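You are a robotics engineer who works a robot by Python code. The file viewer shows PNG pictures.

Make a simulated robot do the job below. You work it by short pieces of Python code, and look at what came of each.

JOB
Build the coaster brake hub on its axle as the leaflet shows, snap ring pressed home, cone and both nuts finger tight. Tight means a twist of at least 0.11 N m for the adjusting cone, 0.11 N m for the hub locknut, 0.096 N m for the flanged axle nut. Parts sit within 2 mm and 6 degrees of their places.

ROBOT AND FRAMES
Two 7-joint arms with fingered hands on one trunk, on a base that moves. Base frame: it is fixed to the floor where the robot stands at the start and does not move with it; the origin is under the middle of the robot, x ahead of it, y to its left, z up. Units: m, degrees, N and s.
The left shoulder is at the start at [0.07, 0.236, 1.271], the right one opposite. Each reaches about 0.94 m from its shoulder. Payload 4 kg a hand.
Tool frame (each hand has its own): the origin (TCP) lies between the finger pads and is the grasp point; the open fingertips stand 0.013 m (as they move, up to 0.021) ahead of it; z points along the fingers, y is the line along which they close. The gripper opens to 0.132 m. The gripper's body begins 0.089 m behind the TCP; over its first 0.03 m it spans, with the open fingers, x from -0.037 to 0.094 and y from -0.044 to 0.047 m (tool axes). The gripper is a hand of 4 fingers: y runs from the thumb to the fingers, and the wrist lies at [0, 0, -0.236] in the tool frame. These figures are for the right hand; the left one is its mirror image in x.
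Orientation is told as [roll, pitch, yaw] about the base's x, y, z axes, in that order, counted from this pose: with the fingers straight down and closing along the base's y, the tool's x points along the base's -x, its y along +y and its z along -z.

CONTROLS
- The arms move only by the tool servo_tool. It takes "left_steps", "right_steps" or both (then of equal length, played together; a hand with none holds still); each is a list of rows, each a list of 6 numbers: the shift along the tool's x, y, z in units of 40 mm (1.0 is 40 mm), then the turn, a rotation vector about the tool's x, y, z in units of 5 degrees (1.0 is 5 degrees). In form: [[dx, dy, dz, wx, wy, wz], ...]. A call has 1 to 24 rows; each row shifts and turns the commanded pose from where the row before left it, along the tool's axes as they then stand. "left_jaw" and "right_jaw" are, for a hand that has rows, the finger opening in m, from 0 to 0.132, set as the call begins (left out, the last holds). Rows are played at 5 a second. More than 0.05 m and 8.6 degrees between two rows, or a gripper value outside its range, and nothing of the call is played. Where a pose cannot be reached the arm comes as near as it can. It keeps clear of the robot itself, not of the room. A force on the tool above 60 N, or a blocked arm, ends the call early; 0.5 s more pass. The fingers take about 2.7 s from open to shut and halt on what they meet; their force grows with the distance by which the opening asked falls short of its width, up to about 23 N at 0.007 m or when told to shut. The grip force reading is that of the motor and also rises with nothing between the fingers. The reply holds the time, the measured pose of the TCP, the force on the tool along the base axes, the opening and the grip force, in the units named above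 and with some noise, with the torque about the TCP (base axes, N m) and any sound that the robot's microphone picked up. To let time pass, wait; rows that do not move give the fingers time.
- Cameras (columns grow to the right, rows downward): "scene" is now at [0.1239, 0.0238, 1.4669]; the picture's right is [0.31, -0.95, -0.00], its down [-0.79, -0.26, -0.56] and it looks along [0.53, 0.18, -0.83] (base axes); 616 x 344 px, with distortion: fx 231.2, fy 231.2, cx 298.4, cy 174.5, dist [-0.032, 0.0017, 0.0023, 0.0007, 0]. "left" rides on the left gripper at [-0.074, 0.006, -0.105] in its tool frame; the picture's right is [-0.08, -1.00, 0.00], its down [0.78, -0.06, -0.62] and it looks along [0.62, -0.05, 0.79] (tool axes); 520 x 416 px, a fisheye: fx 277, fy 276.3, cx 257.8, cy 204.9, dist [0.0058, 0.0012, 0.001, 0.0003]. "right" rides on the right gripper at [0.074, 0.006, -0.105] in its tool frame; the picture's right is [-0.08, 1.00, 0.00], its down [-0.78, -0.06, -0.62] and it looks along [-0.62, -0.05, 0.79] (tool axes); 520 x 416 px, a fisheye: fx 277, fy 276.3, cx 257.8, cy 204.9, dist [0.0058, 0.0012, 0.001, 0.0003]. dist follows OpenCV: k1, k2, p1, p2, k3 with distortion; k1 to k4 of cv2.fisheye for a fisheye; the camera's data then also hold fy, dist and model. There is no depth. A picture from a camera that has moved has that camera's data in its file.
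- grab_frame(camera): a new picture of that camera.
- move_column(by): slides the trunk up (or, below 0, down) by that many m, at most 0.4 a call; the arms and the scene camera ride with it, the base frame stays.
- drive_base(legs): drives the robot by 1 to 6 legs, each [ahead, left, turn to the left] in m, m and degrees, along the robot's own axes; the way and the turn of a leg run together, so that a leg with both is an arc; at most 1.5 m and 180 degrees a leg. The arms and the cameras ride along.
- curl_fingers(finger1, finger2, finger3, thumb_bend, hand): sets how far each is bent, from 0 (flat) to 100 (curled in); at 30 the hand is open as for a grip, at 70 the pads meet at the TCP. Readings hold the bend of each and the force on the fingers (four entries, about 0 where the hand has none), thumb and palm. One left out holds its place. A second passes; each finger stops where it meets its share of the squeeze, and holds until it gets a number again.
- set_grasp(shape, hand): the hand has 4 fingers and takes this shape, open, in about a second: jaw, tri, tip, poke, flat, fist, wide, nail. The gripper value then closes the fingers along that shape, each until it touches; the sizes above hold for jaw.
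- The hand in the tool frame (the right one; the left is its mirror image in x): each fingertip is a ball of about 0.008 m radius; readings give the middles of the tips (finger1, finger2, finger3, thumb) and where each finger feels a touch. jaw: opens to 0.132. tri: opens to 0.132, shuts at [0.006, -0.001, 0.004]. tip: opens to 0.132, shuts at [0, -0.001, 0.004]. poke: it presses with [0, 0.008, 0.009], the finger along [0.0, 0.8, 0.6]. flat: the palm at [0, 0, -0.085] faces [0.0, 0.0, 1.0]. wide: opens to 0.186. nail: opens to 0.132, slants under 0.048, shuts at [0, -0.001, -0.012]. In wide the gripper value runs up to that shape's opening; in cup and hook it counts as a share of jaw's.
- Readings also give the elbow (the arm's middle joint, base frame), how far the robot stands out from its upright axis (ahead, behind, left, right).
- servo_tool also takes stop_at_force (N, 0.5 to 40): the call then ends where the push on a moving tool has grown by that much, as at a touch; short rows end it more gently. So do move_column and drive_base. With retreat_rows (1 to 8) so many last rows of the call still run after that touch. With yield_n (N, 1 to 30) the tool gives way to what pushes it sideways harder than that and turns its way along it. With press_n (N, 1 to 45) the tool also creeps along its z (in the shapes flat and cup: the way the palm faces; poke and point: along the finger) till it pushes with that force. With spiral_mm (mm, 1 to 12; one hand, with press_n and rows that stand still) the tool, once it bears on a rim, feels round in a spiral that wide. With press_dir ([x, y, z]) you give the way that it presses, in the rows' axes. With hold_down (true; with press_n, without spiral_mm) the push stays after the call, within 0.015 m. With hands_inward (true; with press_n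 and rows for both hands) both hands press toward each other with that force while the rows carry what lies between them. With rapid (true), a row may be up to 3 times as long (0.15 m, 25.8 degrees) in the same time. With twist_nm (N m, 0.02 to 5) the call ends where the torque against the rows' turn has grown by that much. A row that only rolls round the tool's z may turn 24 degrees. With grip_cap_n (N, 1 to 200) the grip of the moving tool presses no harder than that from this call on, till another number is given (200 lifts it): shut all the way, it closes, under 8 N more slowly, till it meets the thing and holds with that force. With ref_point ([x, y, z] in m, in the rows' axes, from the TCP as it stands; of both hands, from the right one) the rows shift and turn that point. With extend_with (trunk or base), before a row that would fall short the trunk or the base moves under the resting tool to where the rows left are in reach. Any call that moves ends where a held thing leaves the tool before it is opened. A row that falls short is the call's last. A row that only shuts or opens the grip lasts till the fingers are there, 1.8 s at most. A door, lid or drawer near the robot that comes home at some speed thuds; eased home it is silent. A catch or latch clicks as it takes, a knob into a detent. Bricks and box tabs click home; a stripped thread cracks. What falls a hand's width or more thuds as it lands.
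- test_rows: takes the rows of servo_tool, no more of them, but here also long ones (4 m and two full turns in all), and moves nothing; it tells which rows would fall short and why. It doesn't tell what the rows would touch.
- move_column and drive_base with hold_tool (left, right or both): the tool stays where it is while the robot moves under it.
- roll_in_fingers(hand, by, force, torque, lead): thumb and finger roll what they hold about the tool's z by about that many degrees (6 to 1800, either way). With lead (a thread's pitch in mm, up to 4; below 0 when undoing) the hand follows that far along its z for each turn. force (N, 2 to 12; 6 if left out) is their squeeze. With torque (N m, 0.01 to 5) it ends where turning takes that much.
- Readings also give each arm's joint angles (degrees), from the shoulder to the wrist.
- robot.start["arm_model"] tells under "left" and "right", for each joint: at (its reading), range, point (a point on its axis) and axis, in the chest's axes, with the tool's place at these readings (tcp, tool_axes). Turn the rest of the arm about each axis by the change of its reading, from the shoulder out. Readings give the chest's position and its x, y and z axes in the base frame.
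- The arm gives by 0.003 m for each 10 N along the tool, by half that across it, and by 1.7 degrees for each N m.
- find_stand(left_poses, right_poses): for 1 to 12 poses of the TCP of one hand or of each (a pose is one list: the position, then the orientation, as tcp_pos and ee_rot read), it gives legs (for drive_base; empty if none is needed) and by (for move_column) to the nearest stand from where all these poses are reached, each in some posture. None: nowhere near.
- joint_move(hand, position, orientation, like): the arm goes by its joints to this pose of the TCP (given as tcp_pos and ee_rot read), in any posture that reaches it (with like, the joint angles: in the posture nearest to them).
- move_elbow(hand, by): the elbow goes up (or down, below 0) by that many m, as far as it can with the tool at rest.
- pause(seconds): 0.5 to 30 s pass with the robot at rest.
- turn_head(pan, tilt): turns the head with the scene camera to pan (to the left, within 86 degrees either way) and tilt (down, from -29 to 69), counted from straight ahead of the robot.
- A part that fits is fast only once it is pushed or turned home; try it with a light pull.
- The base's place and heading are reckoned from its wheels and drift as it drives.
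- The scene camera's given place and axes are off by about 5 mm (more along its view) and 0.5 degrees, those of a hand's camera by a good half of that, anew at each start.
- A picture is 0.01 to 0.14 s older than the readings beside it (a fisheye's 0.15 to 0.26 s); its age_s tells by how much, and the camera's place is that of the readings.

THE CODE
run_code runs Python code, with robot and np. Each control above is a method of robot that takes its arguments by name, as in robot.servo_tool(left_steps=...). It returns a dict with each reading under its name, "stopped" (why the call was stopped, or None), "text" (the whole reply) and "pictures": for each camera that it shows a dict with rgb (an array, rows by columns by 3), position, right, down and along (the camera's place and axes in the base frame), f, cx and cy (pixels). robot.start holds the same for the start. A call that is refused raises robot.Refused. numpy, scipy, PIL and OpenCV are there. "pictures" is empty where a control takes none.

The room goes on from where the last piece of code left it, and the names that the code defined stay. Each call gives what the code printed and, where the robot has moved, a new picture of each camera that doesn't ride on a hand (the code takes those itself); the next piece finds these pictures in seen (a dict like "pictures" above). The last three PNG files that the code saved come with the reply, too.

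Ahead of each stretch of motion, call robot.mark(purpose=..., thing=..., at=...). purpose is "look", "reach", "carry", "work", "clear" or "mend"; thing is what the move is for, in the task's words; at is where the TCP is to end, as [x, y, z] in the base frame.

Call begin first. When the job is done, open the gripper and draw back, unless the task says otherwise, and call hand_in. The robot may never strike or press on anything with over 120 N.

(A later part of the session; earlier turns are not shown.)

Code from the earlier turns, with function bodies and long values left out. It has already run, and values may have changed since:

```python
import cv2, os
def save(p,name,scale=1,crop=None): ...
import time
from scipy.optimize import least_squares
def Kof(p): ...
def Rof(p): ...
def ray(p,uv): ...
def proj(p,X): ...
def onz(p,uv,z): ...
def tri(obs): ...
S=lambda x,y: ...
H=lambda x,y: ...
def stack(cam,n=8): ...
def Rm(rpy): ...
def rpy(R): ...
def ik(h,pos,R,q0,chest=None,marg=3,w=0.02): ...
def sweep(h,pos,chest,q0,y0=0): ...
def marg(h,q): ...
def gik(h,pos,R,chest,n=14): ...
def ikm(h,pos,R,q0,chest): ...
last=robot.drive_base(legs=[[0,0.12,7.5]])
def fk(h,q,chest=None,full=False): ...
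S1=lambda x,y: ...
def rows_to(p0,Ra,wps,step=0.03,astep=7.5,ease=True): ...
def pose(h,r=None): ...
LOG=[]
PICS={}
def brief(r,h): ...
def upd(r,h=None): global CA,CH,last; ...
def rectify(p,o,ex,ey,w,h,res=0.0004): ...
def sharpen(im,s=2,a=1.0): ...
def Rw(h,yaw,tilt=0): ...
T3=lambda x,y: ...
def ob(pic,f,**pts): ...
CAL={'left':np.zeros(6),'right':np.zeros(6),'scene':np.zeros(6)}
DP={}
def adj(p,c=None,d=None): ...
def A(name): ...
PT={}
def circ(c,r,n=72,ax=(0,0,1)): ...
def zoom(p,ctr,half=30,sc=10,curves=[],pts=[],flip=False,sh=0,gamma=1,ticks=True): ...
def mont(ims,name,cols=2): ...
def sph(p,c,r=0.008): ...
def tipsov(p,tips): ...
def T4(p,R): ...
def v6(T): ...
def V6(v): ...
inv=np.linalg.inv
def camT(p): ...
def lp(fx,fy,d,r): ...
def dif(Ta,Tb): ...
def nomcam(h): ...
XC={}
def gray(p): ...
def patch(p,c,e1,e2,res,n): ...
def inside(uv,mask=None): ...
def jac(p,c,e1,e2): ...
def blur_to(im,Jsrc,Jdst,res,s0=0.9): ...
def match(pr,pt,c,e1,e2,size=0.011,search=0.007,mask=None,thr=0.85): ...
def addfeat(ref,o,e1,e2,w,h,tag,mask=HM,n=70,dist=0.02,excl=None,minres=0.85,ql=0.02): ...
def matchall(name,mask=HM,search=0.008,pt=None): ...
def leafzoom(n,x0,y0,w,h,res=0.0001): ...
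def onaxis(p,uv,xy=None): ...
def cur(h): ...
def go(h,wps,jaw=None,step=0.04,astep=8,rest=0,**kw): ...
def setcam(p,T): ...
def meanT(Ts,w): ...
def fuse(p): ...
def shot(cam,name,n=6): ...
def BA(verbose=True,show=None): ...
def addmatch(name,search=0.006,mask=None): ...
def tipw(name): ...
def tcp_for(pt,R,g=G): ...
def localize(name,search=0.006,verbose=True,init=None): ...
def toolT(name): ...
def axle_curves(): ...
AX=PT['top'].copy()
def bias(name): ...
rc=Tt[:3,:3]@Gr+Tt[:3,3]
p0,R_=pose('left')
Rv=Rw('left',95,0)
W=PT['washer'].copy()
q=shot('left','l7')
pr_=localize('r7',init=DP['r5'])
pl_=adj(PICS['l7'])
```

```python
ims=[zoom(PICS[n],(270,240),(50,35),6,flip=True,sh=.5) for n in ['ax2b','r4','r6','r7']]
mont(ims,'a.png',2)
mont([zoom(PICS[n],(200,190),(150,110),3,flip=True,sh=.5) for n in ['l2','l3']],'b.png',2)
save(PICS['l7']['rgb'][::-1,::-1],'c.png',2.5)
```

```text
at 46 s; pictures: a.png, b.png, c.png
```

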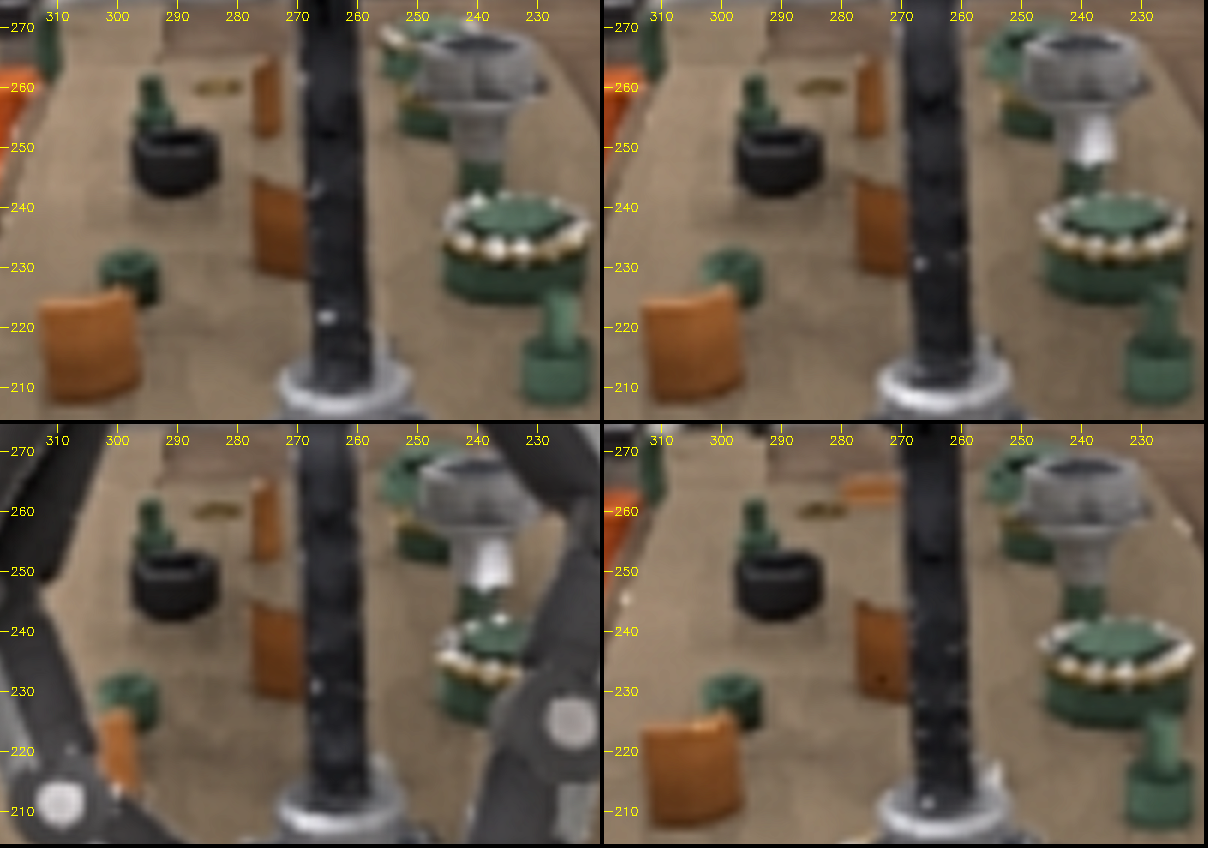

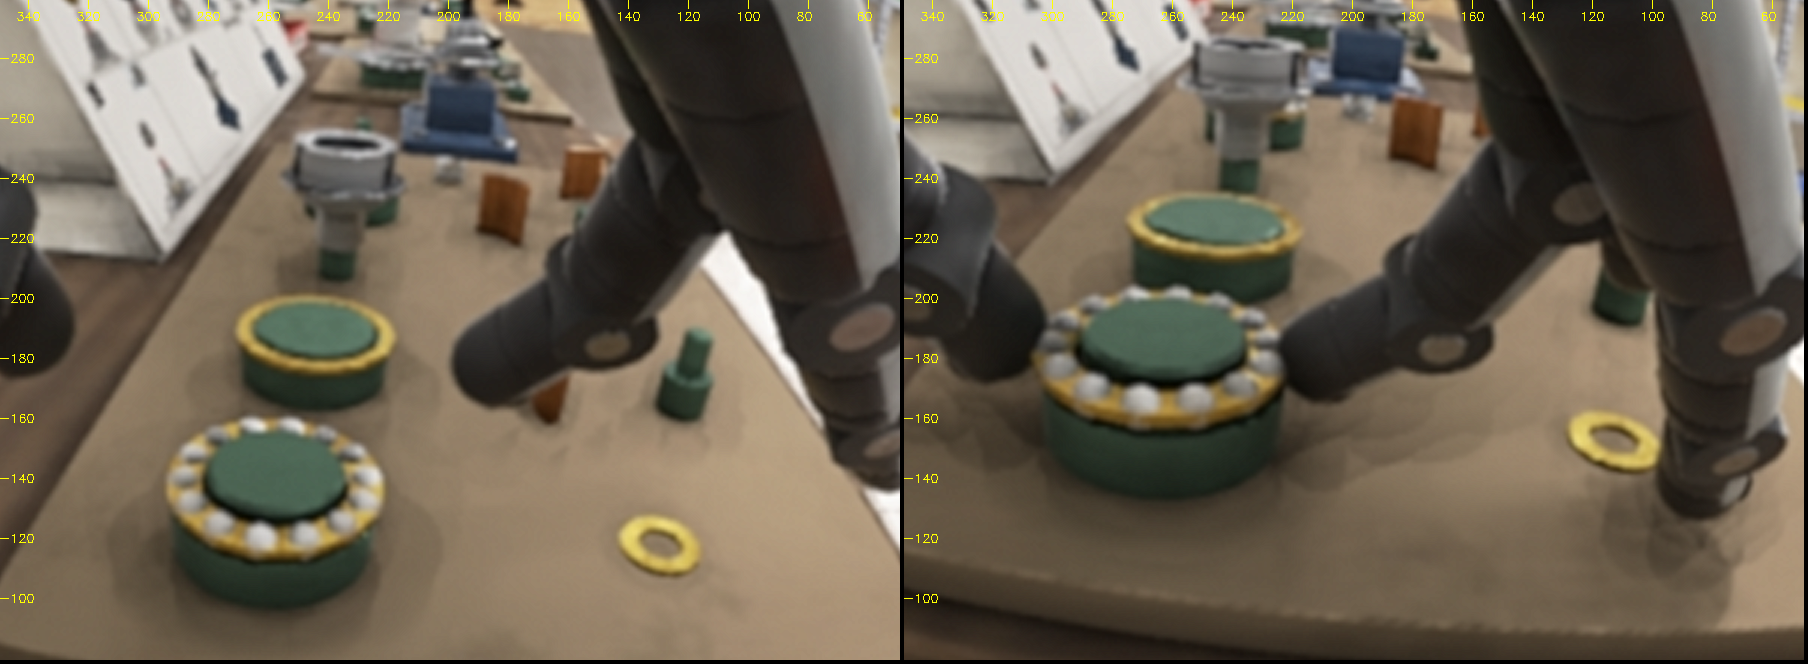

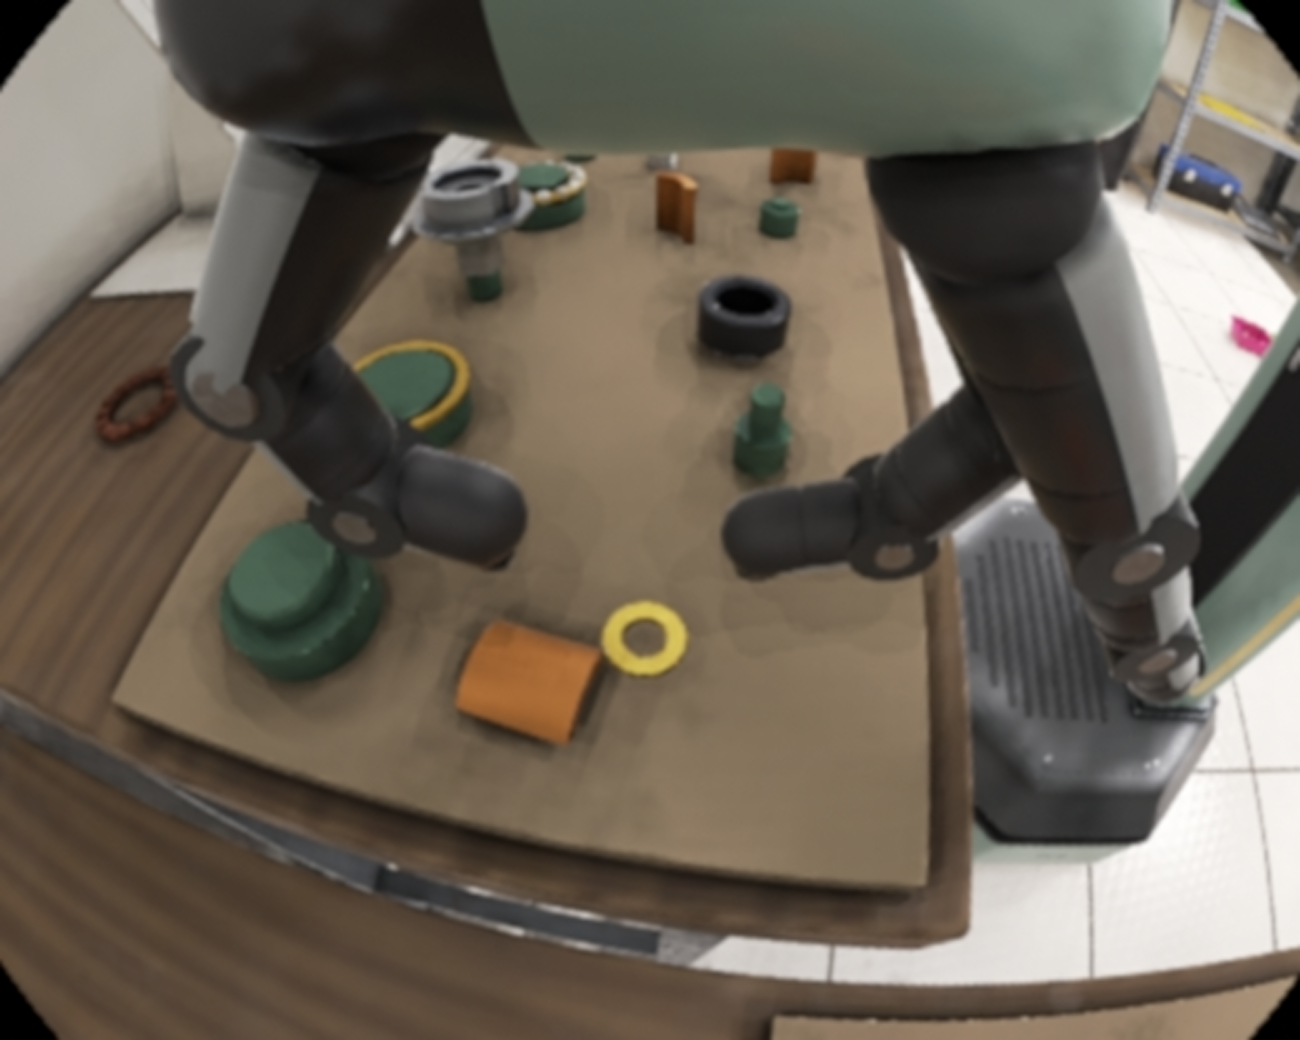

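```python
print('shoe was',tri([(A('l1'),T3(784,225)),(A('ax1'),T3(1075,855)),(A('matL'),T3(1160,715))]))
print('now',onz(adj(PICS['l7']),(307,142),0.816), 'washer',onz(adj(PICS['l7']),(261.5,160),0.8123))
for l in LOG[-4:]:
    print([ (k,v) for k,v in l.items() if not k.startswith(('right_','text','chest'))]); print(l['text'][-200:]); print()
```

```text
shoe was (array([0.4675, 0.5251, 0.8364]), [0.4, 0.5, 0.6])
now [0.4591 0.5988 0.816 ] washer [0.4401 0.5788 0.8123]
[('stopped', None), ('t', 38.9), ('left_tcp_pos', [0.5218, 0.194, 0.8679]), ('left_ee_rot', [0.0, 28.1, 102.4]), ('left_force', [-1.1, 0.0, -0.8]), ('left_mean force', [0.02, 0.0, 0.22]), ('left_moment', [-0.01, -0.01, 0.0]), ('left_opening', 0.0517), ('left_grasp_force', 0.1), ('left_shape', 'tip'), ('left_bend', [3.0, 55.0, 3.0, 54.0]), ('left_finger forces', [0.0, 0.0, 0.0, 0.0, 0.1, 0.0]), ('left_fingertips', [[-0.022, 0.1002, -0.0097], [0.0001, 0.0332, 0.0049], [0.0226, 0.1, -0.0105], [-0.0006, -0.036, 0.0028]]), ('left_joint angles', [86.6, 29.6, -108.5, 96.4, -43.6, 3.9, -19.2]), ('left_elbow', [0.3247, 0.552, 1.2455]), ("left joints allow a turn about the tool's z of", [170.0, -210.0]), ('trunk travel left (down, up)', [-0.754, 0.186]), ('robot x, y, heading', [-0.0037, 0.1164, 7.8]), ('stands out', [0.618, 0.288, 0.458, 0.522]), ('head pan, tilt', [18.2, 55.6])]
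8]
stands out: [0.618, 0.288, 0.458, 0.522]
chest position: [-0.0026, 0.1219, 1.2743]
chest axes: [[0.9911, 0.133, -0.004], [-0.133, 0.9911, 0.0004], [0.004, 0.0002, 1.0]]
head pan, tilt: [18.2, 55.6]

[('stopped', None), ('t', 41.8), ('left_tcp_pos', [0.4441, 0.5614, 0.9001]), ('left_ee_rot', [-0.1, 0.5, 103.0]), ('left_force', [0.1, -0.2, -0.1]), ('left_moment', [-0.03, -0.02, 0.02]), ('left_opening', 0.0517), ('left_grasp_force', 0.1), ('left_shape', 'tip'), ('left_bend', [2.0, 55.0, 2.0, 54.0]), ('left_finger forces', [0.1, 0.0, 0.0, 0.0, 0.0, 0.0]), ('left_fingertips', [[-0.0228, 0.1014, -0.0127], [0.0001, 0.0332, 0.0049], [0.023, 0.1018, -0.0122], [-0.0006, -0.036, 0.0028]]), ('left_joint angles', [103.3, 58.3, -120.6, 100.0, -69.3, 3.7, -44.1]), ('left_elbow', [0.1947, 0.6679, 1.3139]), ("left joints allow a turn about the tool's z of", [130.0, -220.0]), ('trunk travel left (down, up)', [-0.754, 0.186]), ('robot x, y, heading', [-0.0037, 0.1164, 7.8]), ('stands out', [0.618, 0.288, 0.598, 0.52]), ('head pan, tilt', [18.2, 55.6])]
stands out: [0.618, 0.288, 0.598, 0.52]
chest position: [-0.0037, 0.1225, 1.2784]
chest axes: [[0.9911, 0.1329, -0.0038], [-0.1329, 0.9911, -0.001], [0.0036, 0.0015, 1.0]]
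head pan, tilt: [18.2, 55.6]

[('stopped', None), ('t', 42.7), ('left_tcp_pos', [0.4438, 0.5609, 0.9003]), ('left_ee_rot', [0.1, 0.2, 103.0]), ('left_force', [0.6, -0.3, -0.4]), ('left_moment', [-0.01, 0.03, 0.01]), ('left_opening', 0.1318), ('left_grasp_force', 0.0), ('left_shape', 'nail'), ('left_bend', [2.0, 31.0, 2.0, 32.0]), ('left_finger forces', [0.0, 0.0, 0.1, 0.0, 0.0, 0.0]), ('left_fingertips', [[-0.0228, 0.1014, -0.0127], [0.0004, 0.0727, 0.0055], [0.023, 0.1018, -0.0122], [0.0005, -0.0707, 0.0054]]), ('left_joint angles', [103.3, 58.0, -120.7, 100.0, -69.6, 3.7, -43.9]), ('left_elbow', [0.196, 0.6673, 1.3108]), ('trunk travel left (down, up)', [-0.758, 0.182]), ('robot x, y, heading', [-0.0037, 0.1164, 7.8]), ('stands out', [0.618, 0.288, 0.597, 0.52]), ('head pan, tilt', [18.2, 55.6])]
8]
stands out: [0.618, 0.288, 0.597, 0.52]
chest position: [-0.0037, 0.122, 1.2784]
chest axes: [[0.9911, 0.133, -0.0037], [-0.133, 0.9911, -0.0005], [0.0036, 0.001, 1.0]]
head pan, tilt: [18.2, 55.6]

[('stopped', None), ('t', 45.5), ('left_tcp_pos', [0.439, 0.5811, 0.8381]), ('left_ee_rot', [0.1, 0.2, 103.1]), ('left_force', [-0.5, 0.5, 0.2]), ('left_mean force', [0.15, -0.01, -0.02]), ('left_moment', [0.0, 0.04, 0.03]), ('left_opening', 0.0329), ('left_grasp_force', 5.8), ('left_shape', 'nail'), ('left_bend', [3.0, 67.0, 3.0, 45.0]), ('left_finger forces', [0.0, 0.0, 0.0, 0.0, 0.0, 0.0]), ('left_fingertips', [[-0.0225, 0.0995, -0.0094], [0.0004, 0.0223, -0.0106], [0.023, 0.0991, -0.0092], [0.0007, -0.0283, -0.0123]]), ('left_joint angles', [97.0, 58.1, -122.1, 95.2, -63.4, 1.4, -48.3]), ('left_elbow', [0.1981, 0.6674, 1.2799]), ("left joints allow a turn about the tool's z of", [130.0, -220.0]), ('trunk travel left (down, up)', [-0.75, 0.19]), ('robot x, y, heading', [-0.0037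, 0.1164, 7.8]), ('stands out', [0.618, 0.288, 0.597, 0.521]), ('head pan, tilt', [18.2, 55.6])]
]
stands out: [0.618, 0.288, 0.597, 0.521]
chest position: [-0.0031, 0.123, 1.272]
chest axes: [[0.9911, 0.133, -0.0038], [-0.133, 0.9911, -0.0006], [0.0037, 0.0011, 1.0]]
head pan, tilt: [18.2, 55.6]
at 46 s; pictures: none, as the robot has not moved
```

```python
def ffit(name,obs,verbose=True):
    """pose of a picture from hand-picked known points"""
    p=PICS[name]; sc=np.r_[[1e-3]*3,[np.pi/180]*3]; X=np.array([o[0] for o in obs]); uv=np.array([o[1] for o in obs]); ps=np.repeat(p['sig'],3)*1.5
    s=least_squares(lambda x:np.r_[((proj(adj(p,d=x*sc),X)-uv)/0.6).ravel(),x/ps],np.zeros(6)); DP[name]=s.x*sc
    if verbose: print(name,s.x.round(2),(s.fun[:-6]*.6).round(1))
    return A(name)
F25=lambda x,y:(519-((x+.5)/2.5-.5),415-((y+.5)/2.5-.5))
pl_=ffit('l7',[(PT['washer'],(261.5,160)),(PT['mLfl'],F25(114,700)),(PT['rusty'],F25(140,405)),(PT['retA'],F25(547,177))])
cs=[onz(pl_,F25(*u),0.813) for u in [(497,621),(602,655),(568,742),(457,706)]]; print(np.array(cs))
print([np.linalg.norm(cs[i]-cs[i-1]) for i in range(4)])
from shapely.geometry import Polygon,LineString
```

```text
l7 [ 0.91  1.42 -0.44  0.04 -0.04  0.52] [-0.8 -0.5  0.1  0.2 -0.5  0.5  2.5 -0.4]
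[[0.4744 0.5875 0.813 ]
 [0.4483 0.5878 0.813 ]
 [0.448  0.6095 0.813 ]
 [0.4739 0.6101 0.813 ]]
[np.float64(0.022667141970737683), np.float64(0.02606439428749709), np.float64(0.021640339366535182), np.float64(0.025860492375028653)]
Traceback (most recent call last):
  File "code38", line 12, in <module>
    from shapely.geometry import Polygon,LineString
ModuleNotFoundError: No module named 'shapely'
at 46 s; pictures: none, as the robot has not moved
```

```python
Rv=Rm([0,0,45]); GN=np.array([0.0004,-0.002,0])
b=bias('l7'); print(b)
pw=tcp_for([0.4404,0.5807,0.8135],Rv,GN)-b*[0.5,0.5,0]
robot.mark(purpose='reach',thing='brass washer',at=list(map(float,pw)))
go('left',[(pw+[0,0,0.014],Rv),(pw,Rv,0.007)],astep=8.4,rest=1)
q=shot('left','l8'); pa=adj(q); print(last['left_fingertips'])
mont([zoom(pa,(262,185),(90,60),7,[circ(PT['washer'],0.0097),tipsov(pa,tipw('l8')[[1,3]])],flip=True,sh=1,gamma=0.8)],'a.png',1)
```

```text
[ 0.0005  0.0015 -0.0011]
t=47.7 left pos=[0.4387, 0.5818, 0.8126] rot=[-0.2, 0.2, 44.9] F=[0.5, -0.3, 0.2] M=[0.01, -0.01, 0.0] open=0.0286 grip=0.0 ff=[0.1, 0.1, 0.0, 0.1, 0.1, 0.0] || left joints allow a turn about the tool's z of: [70.0, -290.0]
   read-cmd [-0.3  0.1 -0.9 -0.3  0.  -0.1]
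[[-0.0236, 0.1017, -0.0116], [-0.0002, 0.0231, -0.011], [0.0232, 0.1014, -0.012], [-0.0003, -0.0245, -0.0125]]
at 48 s; pictures: scene, a.png
```

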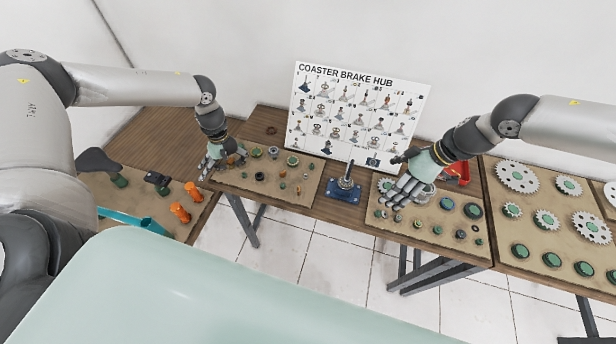

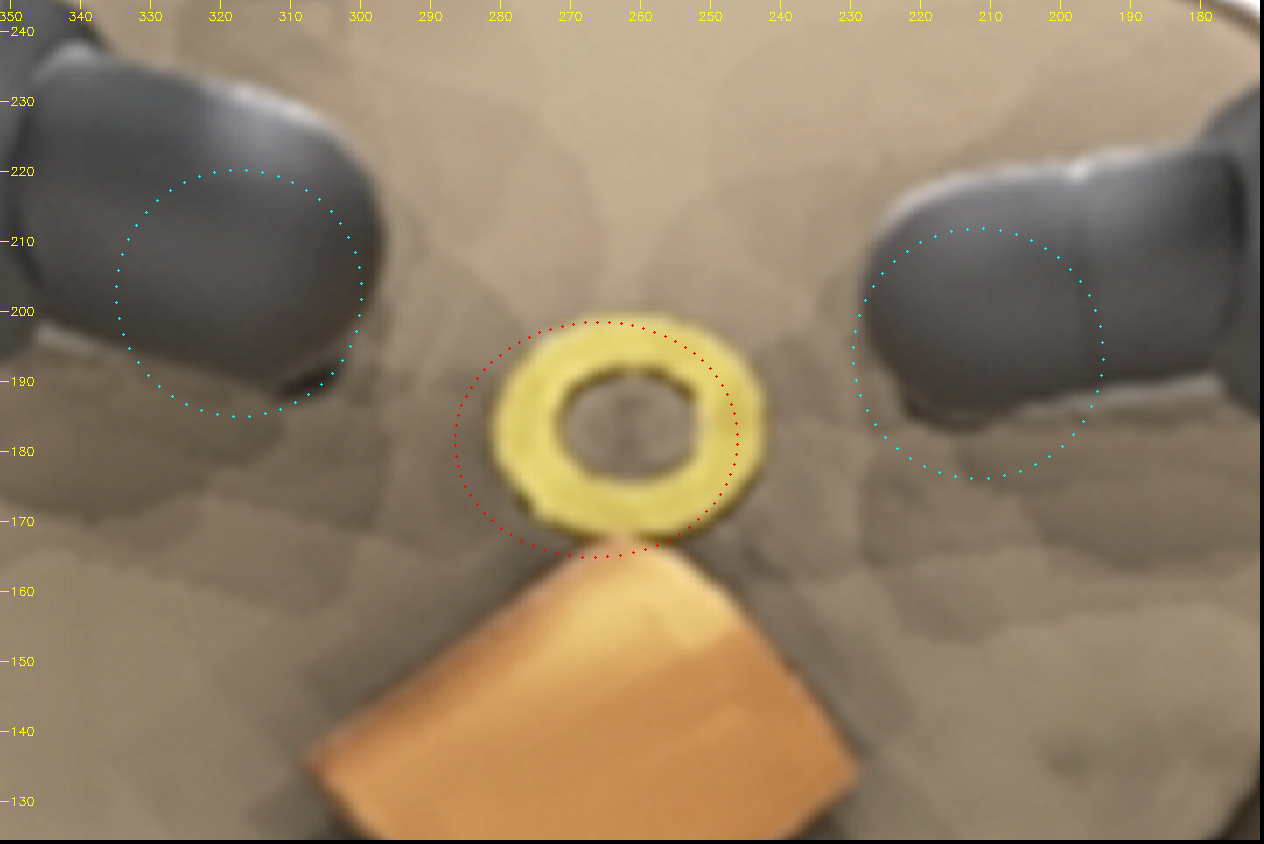

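```python
go('left',[],rest=4,press_n=3); print(last['left_fingertips'],last.get('left_touch'),last.get('left_mean force'))
q=shot('left','l9')
go('left',[],rest=3,jaw=0,press_n=3,grip_cap_n=5); print(last['left_fingertips'],last.get('left_touch'),last.get('left_mean force'))
q2=shot('left','l10')
mont([zoom(adj(x),(262,190),(70,45),7,flip=True,sh=1,gamma=0.8) for x in (q,q2)],'a.png',1)
```

```text
t=49.0 left pos=[0.4378, 0.5801, 0.8068] rot=[-0.3, 0.1, 45.0] F=[-0.1, 0.1, -0.1] M=[-0.03, 0.01, -0.02] open=0.0286 grip=0.0 ff=[0.0, 0.1, 0.1, 0.0, 0.0, 0.0] || left joints allow a turn about the tool's z of: [70.0, -290.0]
[[-0.0236, 0.1017, -0.0116], [-0.0002, 0.0231, -0.011], [0.0232, 0.1014, -0.012], [-0.0003, -0.0245, -0.0125]] None [-0.01, -0.43, -0.1]
t=51.5 left pos=[0.4392, 0.5806, 0.8055] rot=[-0.3, 0.1, 45.0] F=[-0.7, -1.3, 3.6] M=[0.08, 0.07, -0.02] open=0.0001 grip=5.1 ff=[0.0, 0.0, 1.0, 0.0, 0.1, 0.0] || left joints allow a turn about the tool's z of: [70.0, -290.0]
[[-0.023, 0.0877, -0.0006], [-0.0002, 0.0026, -0.0115], [0.0238, 0.0891, -0.0026], [0.0008, -0.0112, -0.0133]] [None, None, [0.0228, 0.089, 0.0052], None] [-0.07, -0.41, 2.13]
at 52 s; pictures: scene, a.png
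```

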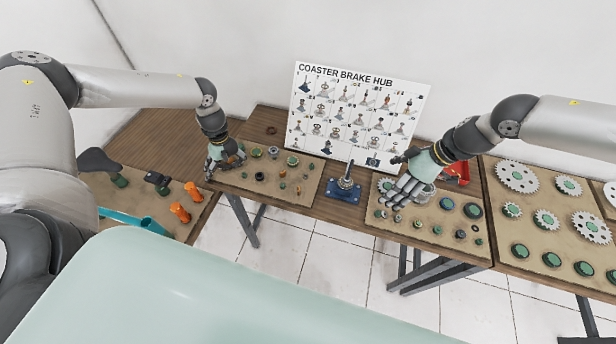

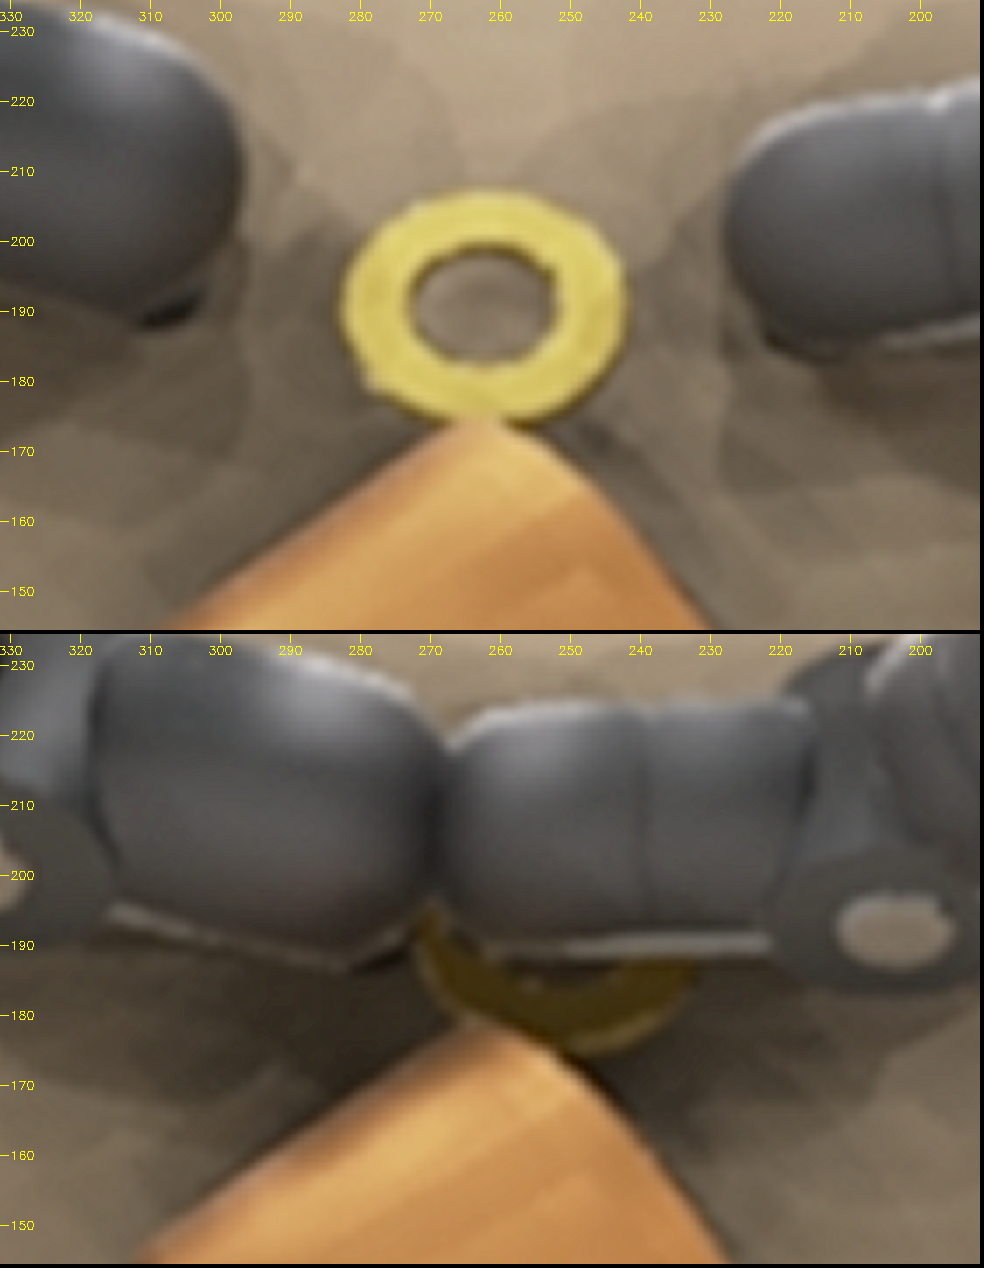

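```python
p0,R_=pose('left')
robot.mark(purpose='mend',thing='brass washer',at=list(map(float,p0)))
go('left',[(p0+[0,0,0.003]+R_@np.array([0,0.004,0]),Rv)],jaw=0.03,rest=4); print(last['left_fingertips'],last.get('left_touch'),last.get('left_mean force'))
q=shot('left','l11')
mont([zoom(adj(q),(262,190),(70,45),7,flip=True,sh=1,gamma=0.8)],'a.png',1)
```

```text
t=53.0 left pos=[0.4354, 0.5844, 0.8075] rot=[0.2, 0.0, 44.9] F=[-1.5, 1.0, 1.7] M=[0.06, -0.01, 0.0] open=0.0342 grip=0.1 ff=[0.0, 1.9, 0.1, 0.1, 0.1, 0.0] || left joints allow a turn about the tool's z of: [70.0, -290.0]
   read-cmd [-1.   1.  -1.   0.1  0.1 -0.1]
[[-0.0235, 0.1034, -0.0112], [-0.0001, 0.0268, -0.0116], [0.0233, 0.1007, -0.0113], [0.0006, -0.0255, -0.0113]] [None, [-0.003, 0.021, -0.0033], None, None] [0.09, 0.0, 1.09]
at 54 s; pictures: scene, a.png
```

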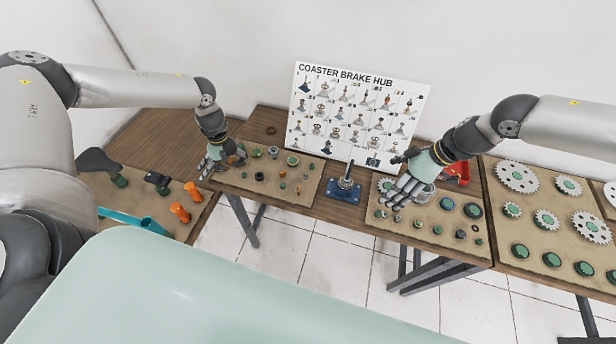

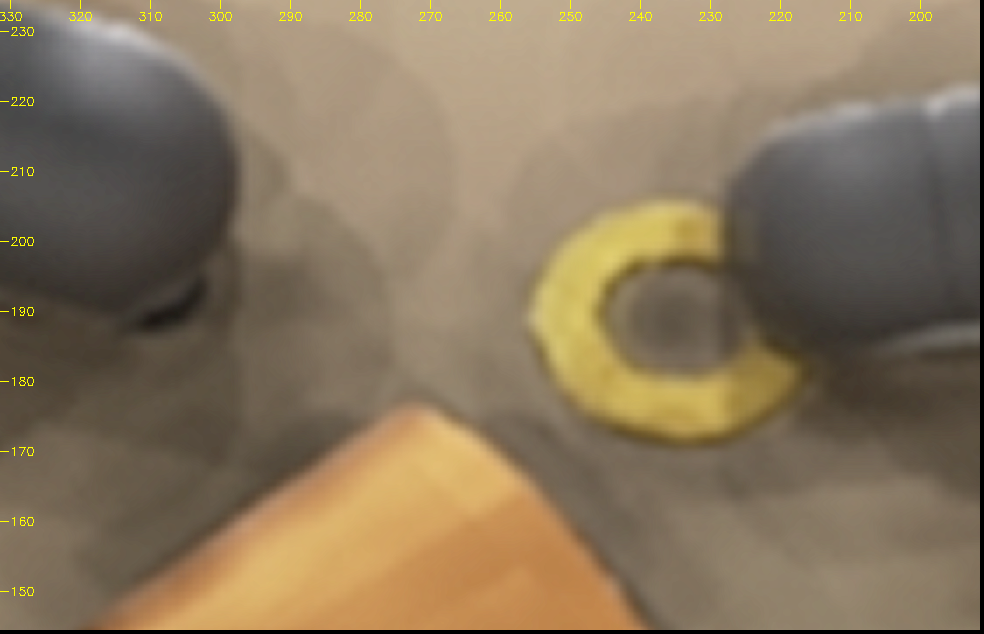

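```python
def camtool(h):
    c=CAL[h]; X=XC[h].copy(); X[:3,3]+=X[:3,:3]@c[:3]; X[:3,:3]=X[:3,:3]@cv2.Rodrigues(c[3:].copy())[0]; return X
def intool(name):
    p=dict(PICS[name]); X=camtool(p['cam']); p['position']=X[:3,3]; p['right'],p['down'],p['along']=X[:3,:3].T; return p
wt=onz(intool('l11'),(235,189),-0.0033); print(wt, onz(intool('l9'),(262,191),-0.004))
p0,R_=cur('left')
p1=p0+Rv@np.array([wt[0],wt[1]+0.0005,0])
go('left',[(p0+[0,0,0.004],Rv),(p1+[0,0,0.004],Rv),(p1+[0,0,-0.001],Rv)],rest=0)
go('left',[],rest=6,press_n=3); print(last['left_fingertips'],last.get('left_touch'),last.get('left_mean force'))
q=shot('left','l12')
mont([zoom(adj(q),(262,190),(70,45),7,flip=True,sh=1,gamma=0.8)],'a.png',1)
```

```text
[ 0.0017  0.0131 -0.0033] [ 0.0014  0.0004 -0.004 ]
t=54.7 left pos=[0.4243, 0.5922, 0.8074] rot=[0.2, 0.0, 44.9] F=[-0.3, 0.3, 0.8] M=[-0.03, -0.04, 0.03] open=0.0305 grip=0.0 ff=[0.0, 0.0, 0.0, 0.1, 1.2, 0.0] || left joints allow a turn about the tool's z of: [70.0, -290.0]
   read-cmd [-1.2  0.3 -0.1  0.1  0.1 -0.1]
t=56.1 left pos=[0.4244, 0.5922, 0.8073] rot=[0.1, -0.2, 44.9] F=[-0.5, -1.0, 1.9] M=[-0.04, 0.02, 0.0] open=0.0305 grip=0.1 ff=[0.0, 1.3, 0.1, 0.0, 1.5, 0.0] || left joints allow a turn about the tool's z of: [70.0, -290.0]
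[[-0.0235, 0.1034, -0.0112], [-0.0003, 0.0228, -0.0106], [0.0233, 0.1007, -0.0113], [-0.0007, -0.025, -0.0124]] [None, [0.0001, 0.0177, -0.0033], None, [-0.001, -0.0246, -0.0027]] [-0.36, -0.08, 2.22]
at 56 s; pictures: scene, a.png
```

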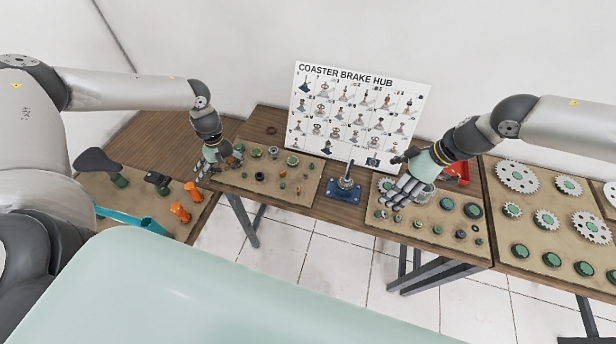

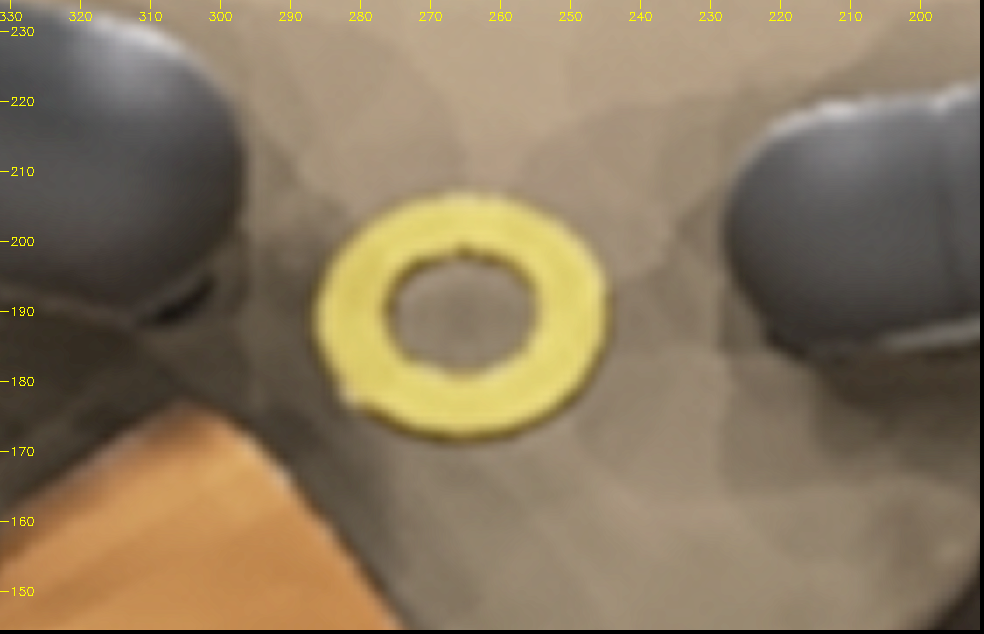

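```python
go('left',[],rest=3,jaw=0,press_n=3,grip_cap_n=5); print(last['left_fingertips'],last.get('left_touch'),last.get('left_mean force'))
q=shot('left','l13')
mont([zoom(adj(q),(262,190),(70,45),7,flip=True,sh=1,gamma=0.8)],'a.png',1)
```

```text
t=57.2 left pos=[0.4257, 0.5915, 0.8068] rot=[0.1, -0.2, 44.9] F=[-0.8, -1.2, 4.9] M=[-0.02, -0.01, -0.01] open=0.0127 grip=2.7 ff=[0.0, 3.3, 0.1, 0.1, 3.9, 0.1] || left joints allow a turn about the tool's z of: [70.0, -290.0]
[[-0.0235, 0.1034, -0.0112], [0.0002, 0.012, -0.0115], [0.0233, 0.1007, -0.0113], [-0.0004, -0.0186, -0.0127]] [None, [-0.002, 0.0089, -0.0025], None, [-0.0026, -0.0137, -0.0027]] [0.46, -0.5, 2.81]
at 57 s; pictures: scene, a.png
```

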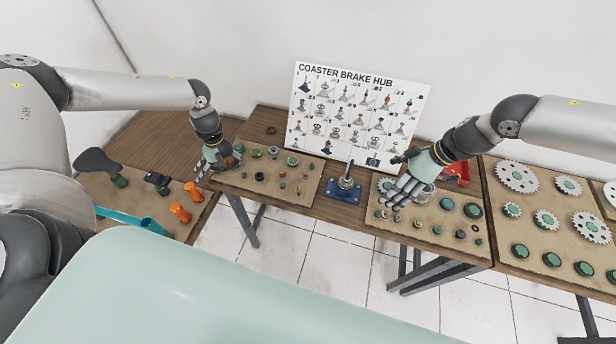

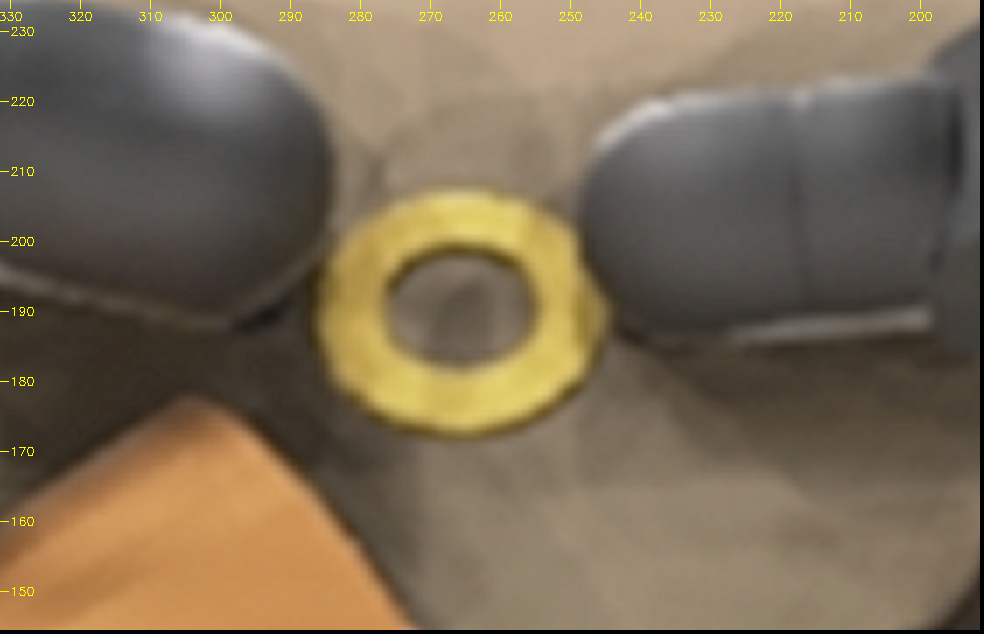

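```python
go('left',[],rest=4,press_n=3); print(last['left_fingertips'],last.get('left_touch'),last.get('left_mean force'))
q=shot('left','l14')
if last['left_opening']>0.006:
    p0,R_=pose('left')
    robot.mark(purpose='carry',thing='brass washer',at=[float(AX[0]),float(AX[1]),0.90])
    go('left',[(p0+[0,0,0.024],Rv,0.008)],rest=1); print(last['left_fingertips'],last.get('left_touch'))
q2=shot('left','l15')
mont([zoom(adj(x),(262,190),(70,45),7,flip=True,sh=1,gamma=0.8) for x in (q,q2)],'a.png',1)
```

```text
t=58.3 left pos=[0.4257, 0.5916, 0.8066] rot=[0.1, -0.2, 44.9] F=[0.1, 0.4, 3.8] M=[-0.05, -0.02, 0.03] open=0.0114 grip=5.2 ff=[0.0, 5.8, 0.0, 0.0, 7.9, 0.0] || left joints allow a turn about the tool's z of: [70.0, -290.0]
[[-0.0228, 0.0905, -0.0021], [0.0002, 0.012, -0.0115], [0.0233, 0.0874, -0.001], [0.0003, -0.0177, -0.0123]] [None, [-0.0034, 0.007, -0.0042], None, [-0.0025, -0.0127, -0.0032]] [0.1, -0.02, 2.54]
t=59.4 left pos=[0.4239, 0.593, 0.8287] rot=[0.2, -0.1, 45.0] F=[0.8, -0.4, 0.0] M=[0.0, -0.01, 0.01] open=0.0112 grip=5.1 ff=[0.0, 4.3, 0.1, 0.1, 4.3, 0.0] || left joints allow a turn about the tool's z of: [70.0, -280.0]
   read-cmd [-1.8  1.4 -1.9  0.2  0.1  0. ]
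[[-0.0228, 0.0905, -0.0021], [0.0002, 0.012, -0.0115], [0.0225, 0.0826, 0.0009], [-0.0001, -0.0186, -0.0122]] [None, [-0.0025, 0.0082, -0.0041], None, [-0.0027, -0.0119, -0.0032]]
at 59 s; pictures: scene, a.png
```

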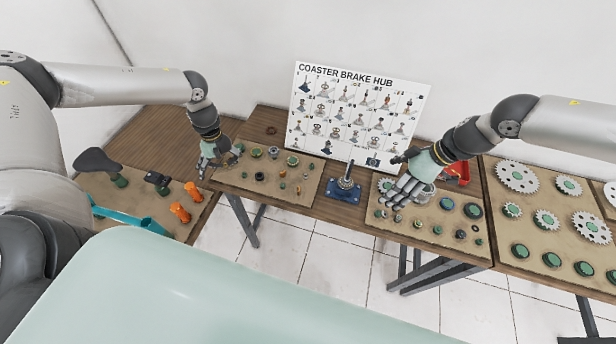

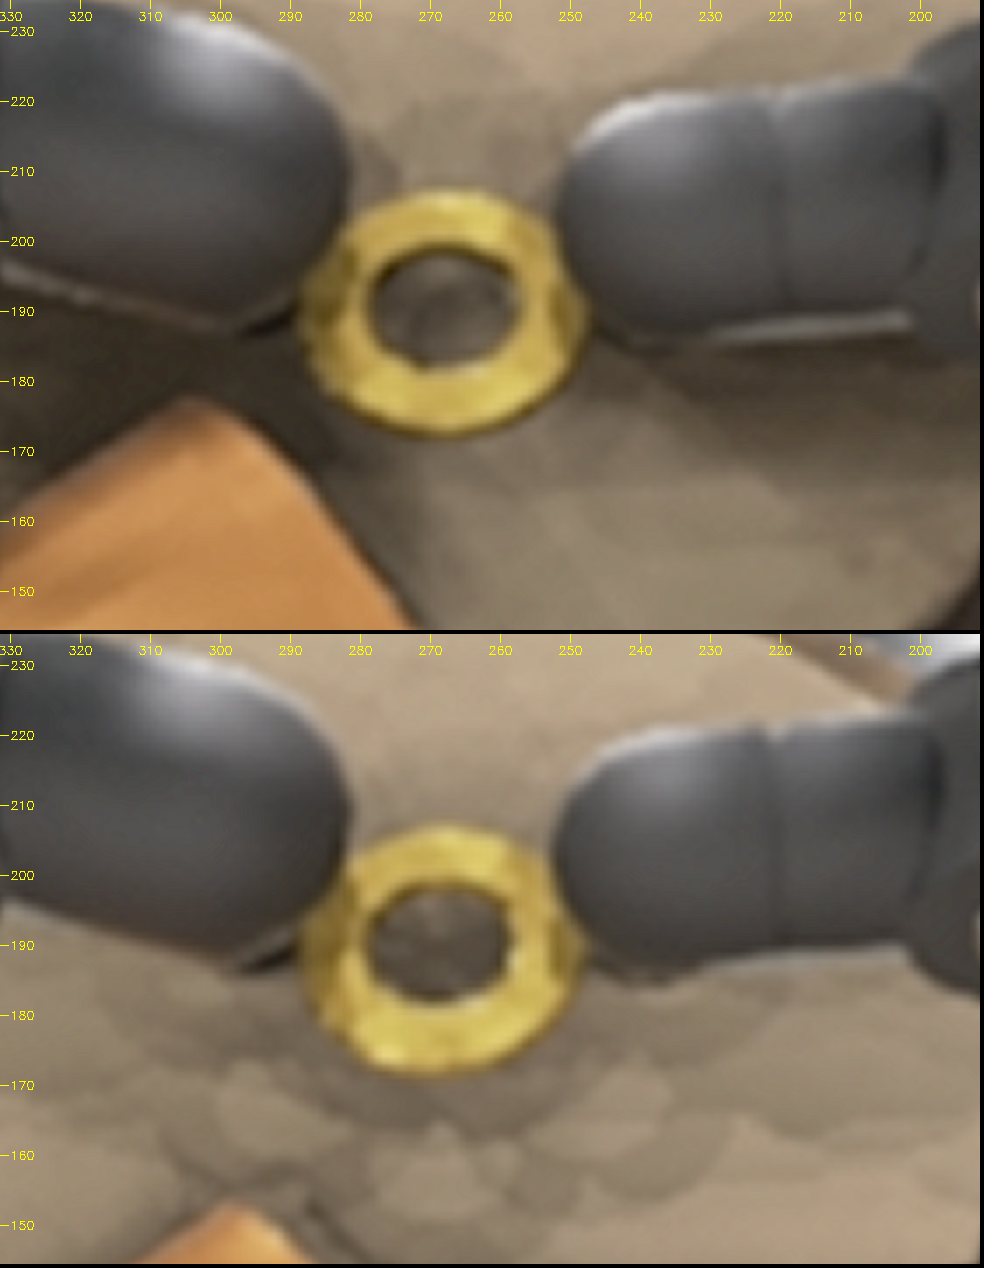

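```python
gw=onz(intool('l15'),(268,190),-0.004); print(gw)
AXT=AX[2]+0.0018
Rv=Rw('left',92,0); ph=tcp_for([AX[0],AX[1],AXT+0.007],Rv,gw)-np.array([-0.0004,-0.0006,0.0004])
p0,R_=cur('left')
go('left',[(p0+[0.004,-0.015,0.06],Rw('left',45,0),0.035),(ph+[-0.02,0.13,0.006],Rw('left',85,0),0.045),(ph+[0,0.015,0.003],Rv),(ph,Rv)],rest=2)
def both(tag,h='left',o='right'):
    shot(h,h[0]+tag); shot(o,o[0]+tag)
    prev=[n for n in PICS if PICS[n].get('cam')==o and n in DP and n!=o[0]+tag][-1]
    a=localize(h[0]+tag); b=localize(o[0]+tag,init=DP[prev]); return a,b
pl_,pr_=both('16')
Tt=toolT('l16'); rc=Tt[:3,:3]@gw+Tt[:3,3]; print('washer by tool',rc,'axle',AX,bias('l16'))
tipc=lambda: circ([AX[0],AX[1],AXT],0.0045,30)
mont([zoom(pl_,proj(pl_,rc)+[0,-8],(36,32),12,[circ(rc,0.0097),tipc()],flip=True,sh=1),zoom(pr_,proj(pr_,rc)+[0,-4],(27,24),16,[circ(rc,0.0097),tipc()],flip=True,sh=1)],'a.png')
```

```text
[ 0.0006 -0.0024 -0.004 ]
t=63.2 left pos=[0.521, 0.1934, 0.9727] rot=[0.1, 0.1, 99.5] F=[-0.4, -0.5, -0.5] M=[0.0, 0.0, 0.03] open=0.0107 grip=5.0 ff=[0.1, 4.6, 0.1, 0.0, 4.6, 0.0] || left joints allow a turn about the tool's z of: [180.0, -180.0]
   read-cmd [ 0.3 -0.3 -2.1 -0.1  0.1 -0.2]
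l16 20 [ 1.08 -0.25 -0.68 -0.    0.02  0.01] +- [0.15 0.35 0.31 0.07 0.09 0.08] med 0.09
r16 22 [ 0.52 -0.47 -0.2   0.06 -0.04  0.03] +- [0.16 0.15 0.26 0.04 0.06 0.04] med 0.05
washer by tool [0.5242 0.1932 0.9773] axle [0.5227 0.1929 0.9704] [ 0.0012 -0.0004 -0.0015]
at 63 s; pictures: scene, a.png
```

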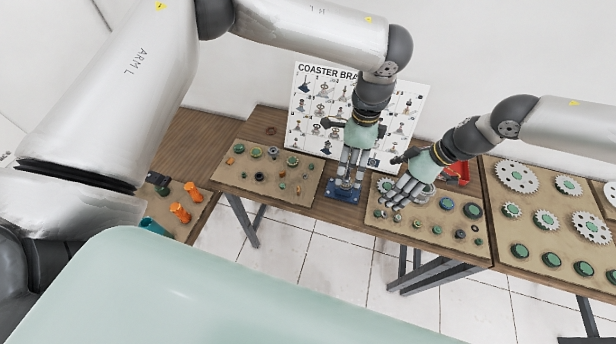

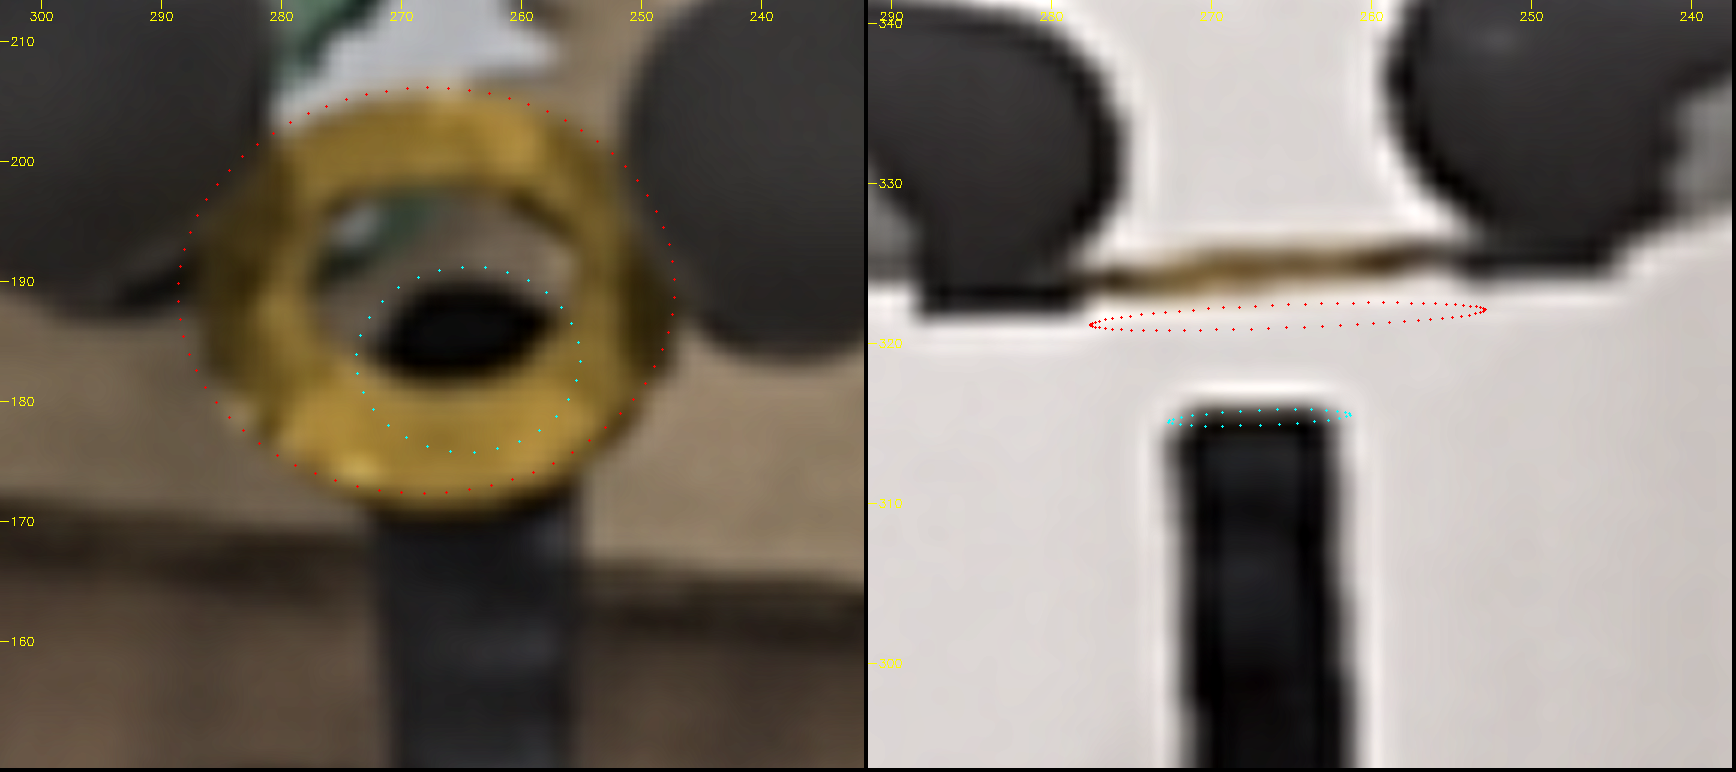

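```python
from scipy.ndimage import map_coordinates
def axle_edges(p,zs,ax=None,r=0.0045):
    """lateral offset (m) and half width of the dark axle against the model axis"""
    ax=AX if ax is None else ax; v=np.r_[ax[:2]-p['position'][:2],0]; v/=np.linalg.norm(v); l=np.cross([0,0,1],v); out=[]
    s=np.arange(-0.009,0.009,0.00005)
    for z in zs:
        uv=proj(p,np.array([ax[0],ax[1],z])+s[:,None]*l); g=map_coordinates(gray(p),[uv[:,1],uv[:,0]],order=3); d=np.gradient(g)
        a=(s<-0.003)&(s>-0.0065); b=(s>0.003)&(s<0.0065)
        wa=np.maximum(-d*a,0)**3; wb=np.maximum(d*b,0)**3
        if wa.sum()>0 and wb.sum()>0: e1=(wa@s)/wa.sum(); e2=(wb@s)/wb.sum(); out.append(((e1+e2)/2,(e2-e1)/2))
    o=np.array(out); return l,np.median(o,0)*1000,o.std(0)*1000
for n in ['l4','l5','l16','r4','r16','ax2b']:
    print(n,*axle_edges(A(n),np.arange(0.93,0.96,0.002) if n!='l5' else np.arange(0.89,0.92,0.002)))
X,e=tri([(pl_,(267.3,189.3)),(pr_,(266.0,325.3))]); print(X,e,inv(Tt)@np.r_[X,1])
```

```text
l4 [ 0.9542  0.2991 -0.    ] [-0.0918  4.4379] [0.1206 0.0602]
l5 [ 0.9572  0.2894 -0.    ] [0.1445 4.2643] [0.2414 0.2246]
l16 [ 0.959   0.2833 -0.    ] [-0.1249  4.5984] [0.344  0.1473]
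r4 [-0.995  -0.1001  0.    ] [0.1158 4.0649] [0.085  0.1546]
r16 [-0.9949 -0.1007  0.    ] [0.1453 4.0827] [0.1028 0.1675]
ax2b [-0.9951 -0.0985  0.    ] [0.1674 4.1706] [0.0566 0.114 ]
[0.5234 0.1953 0.9801] [0.3, 0.2] [-0.0017 -0.0019 -0.0068  1.    ]
at 63 s; pictures: none, as the robot has not moved
```

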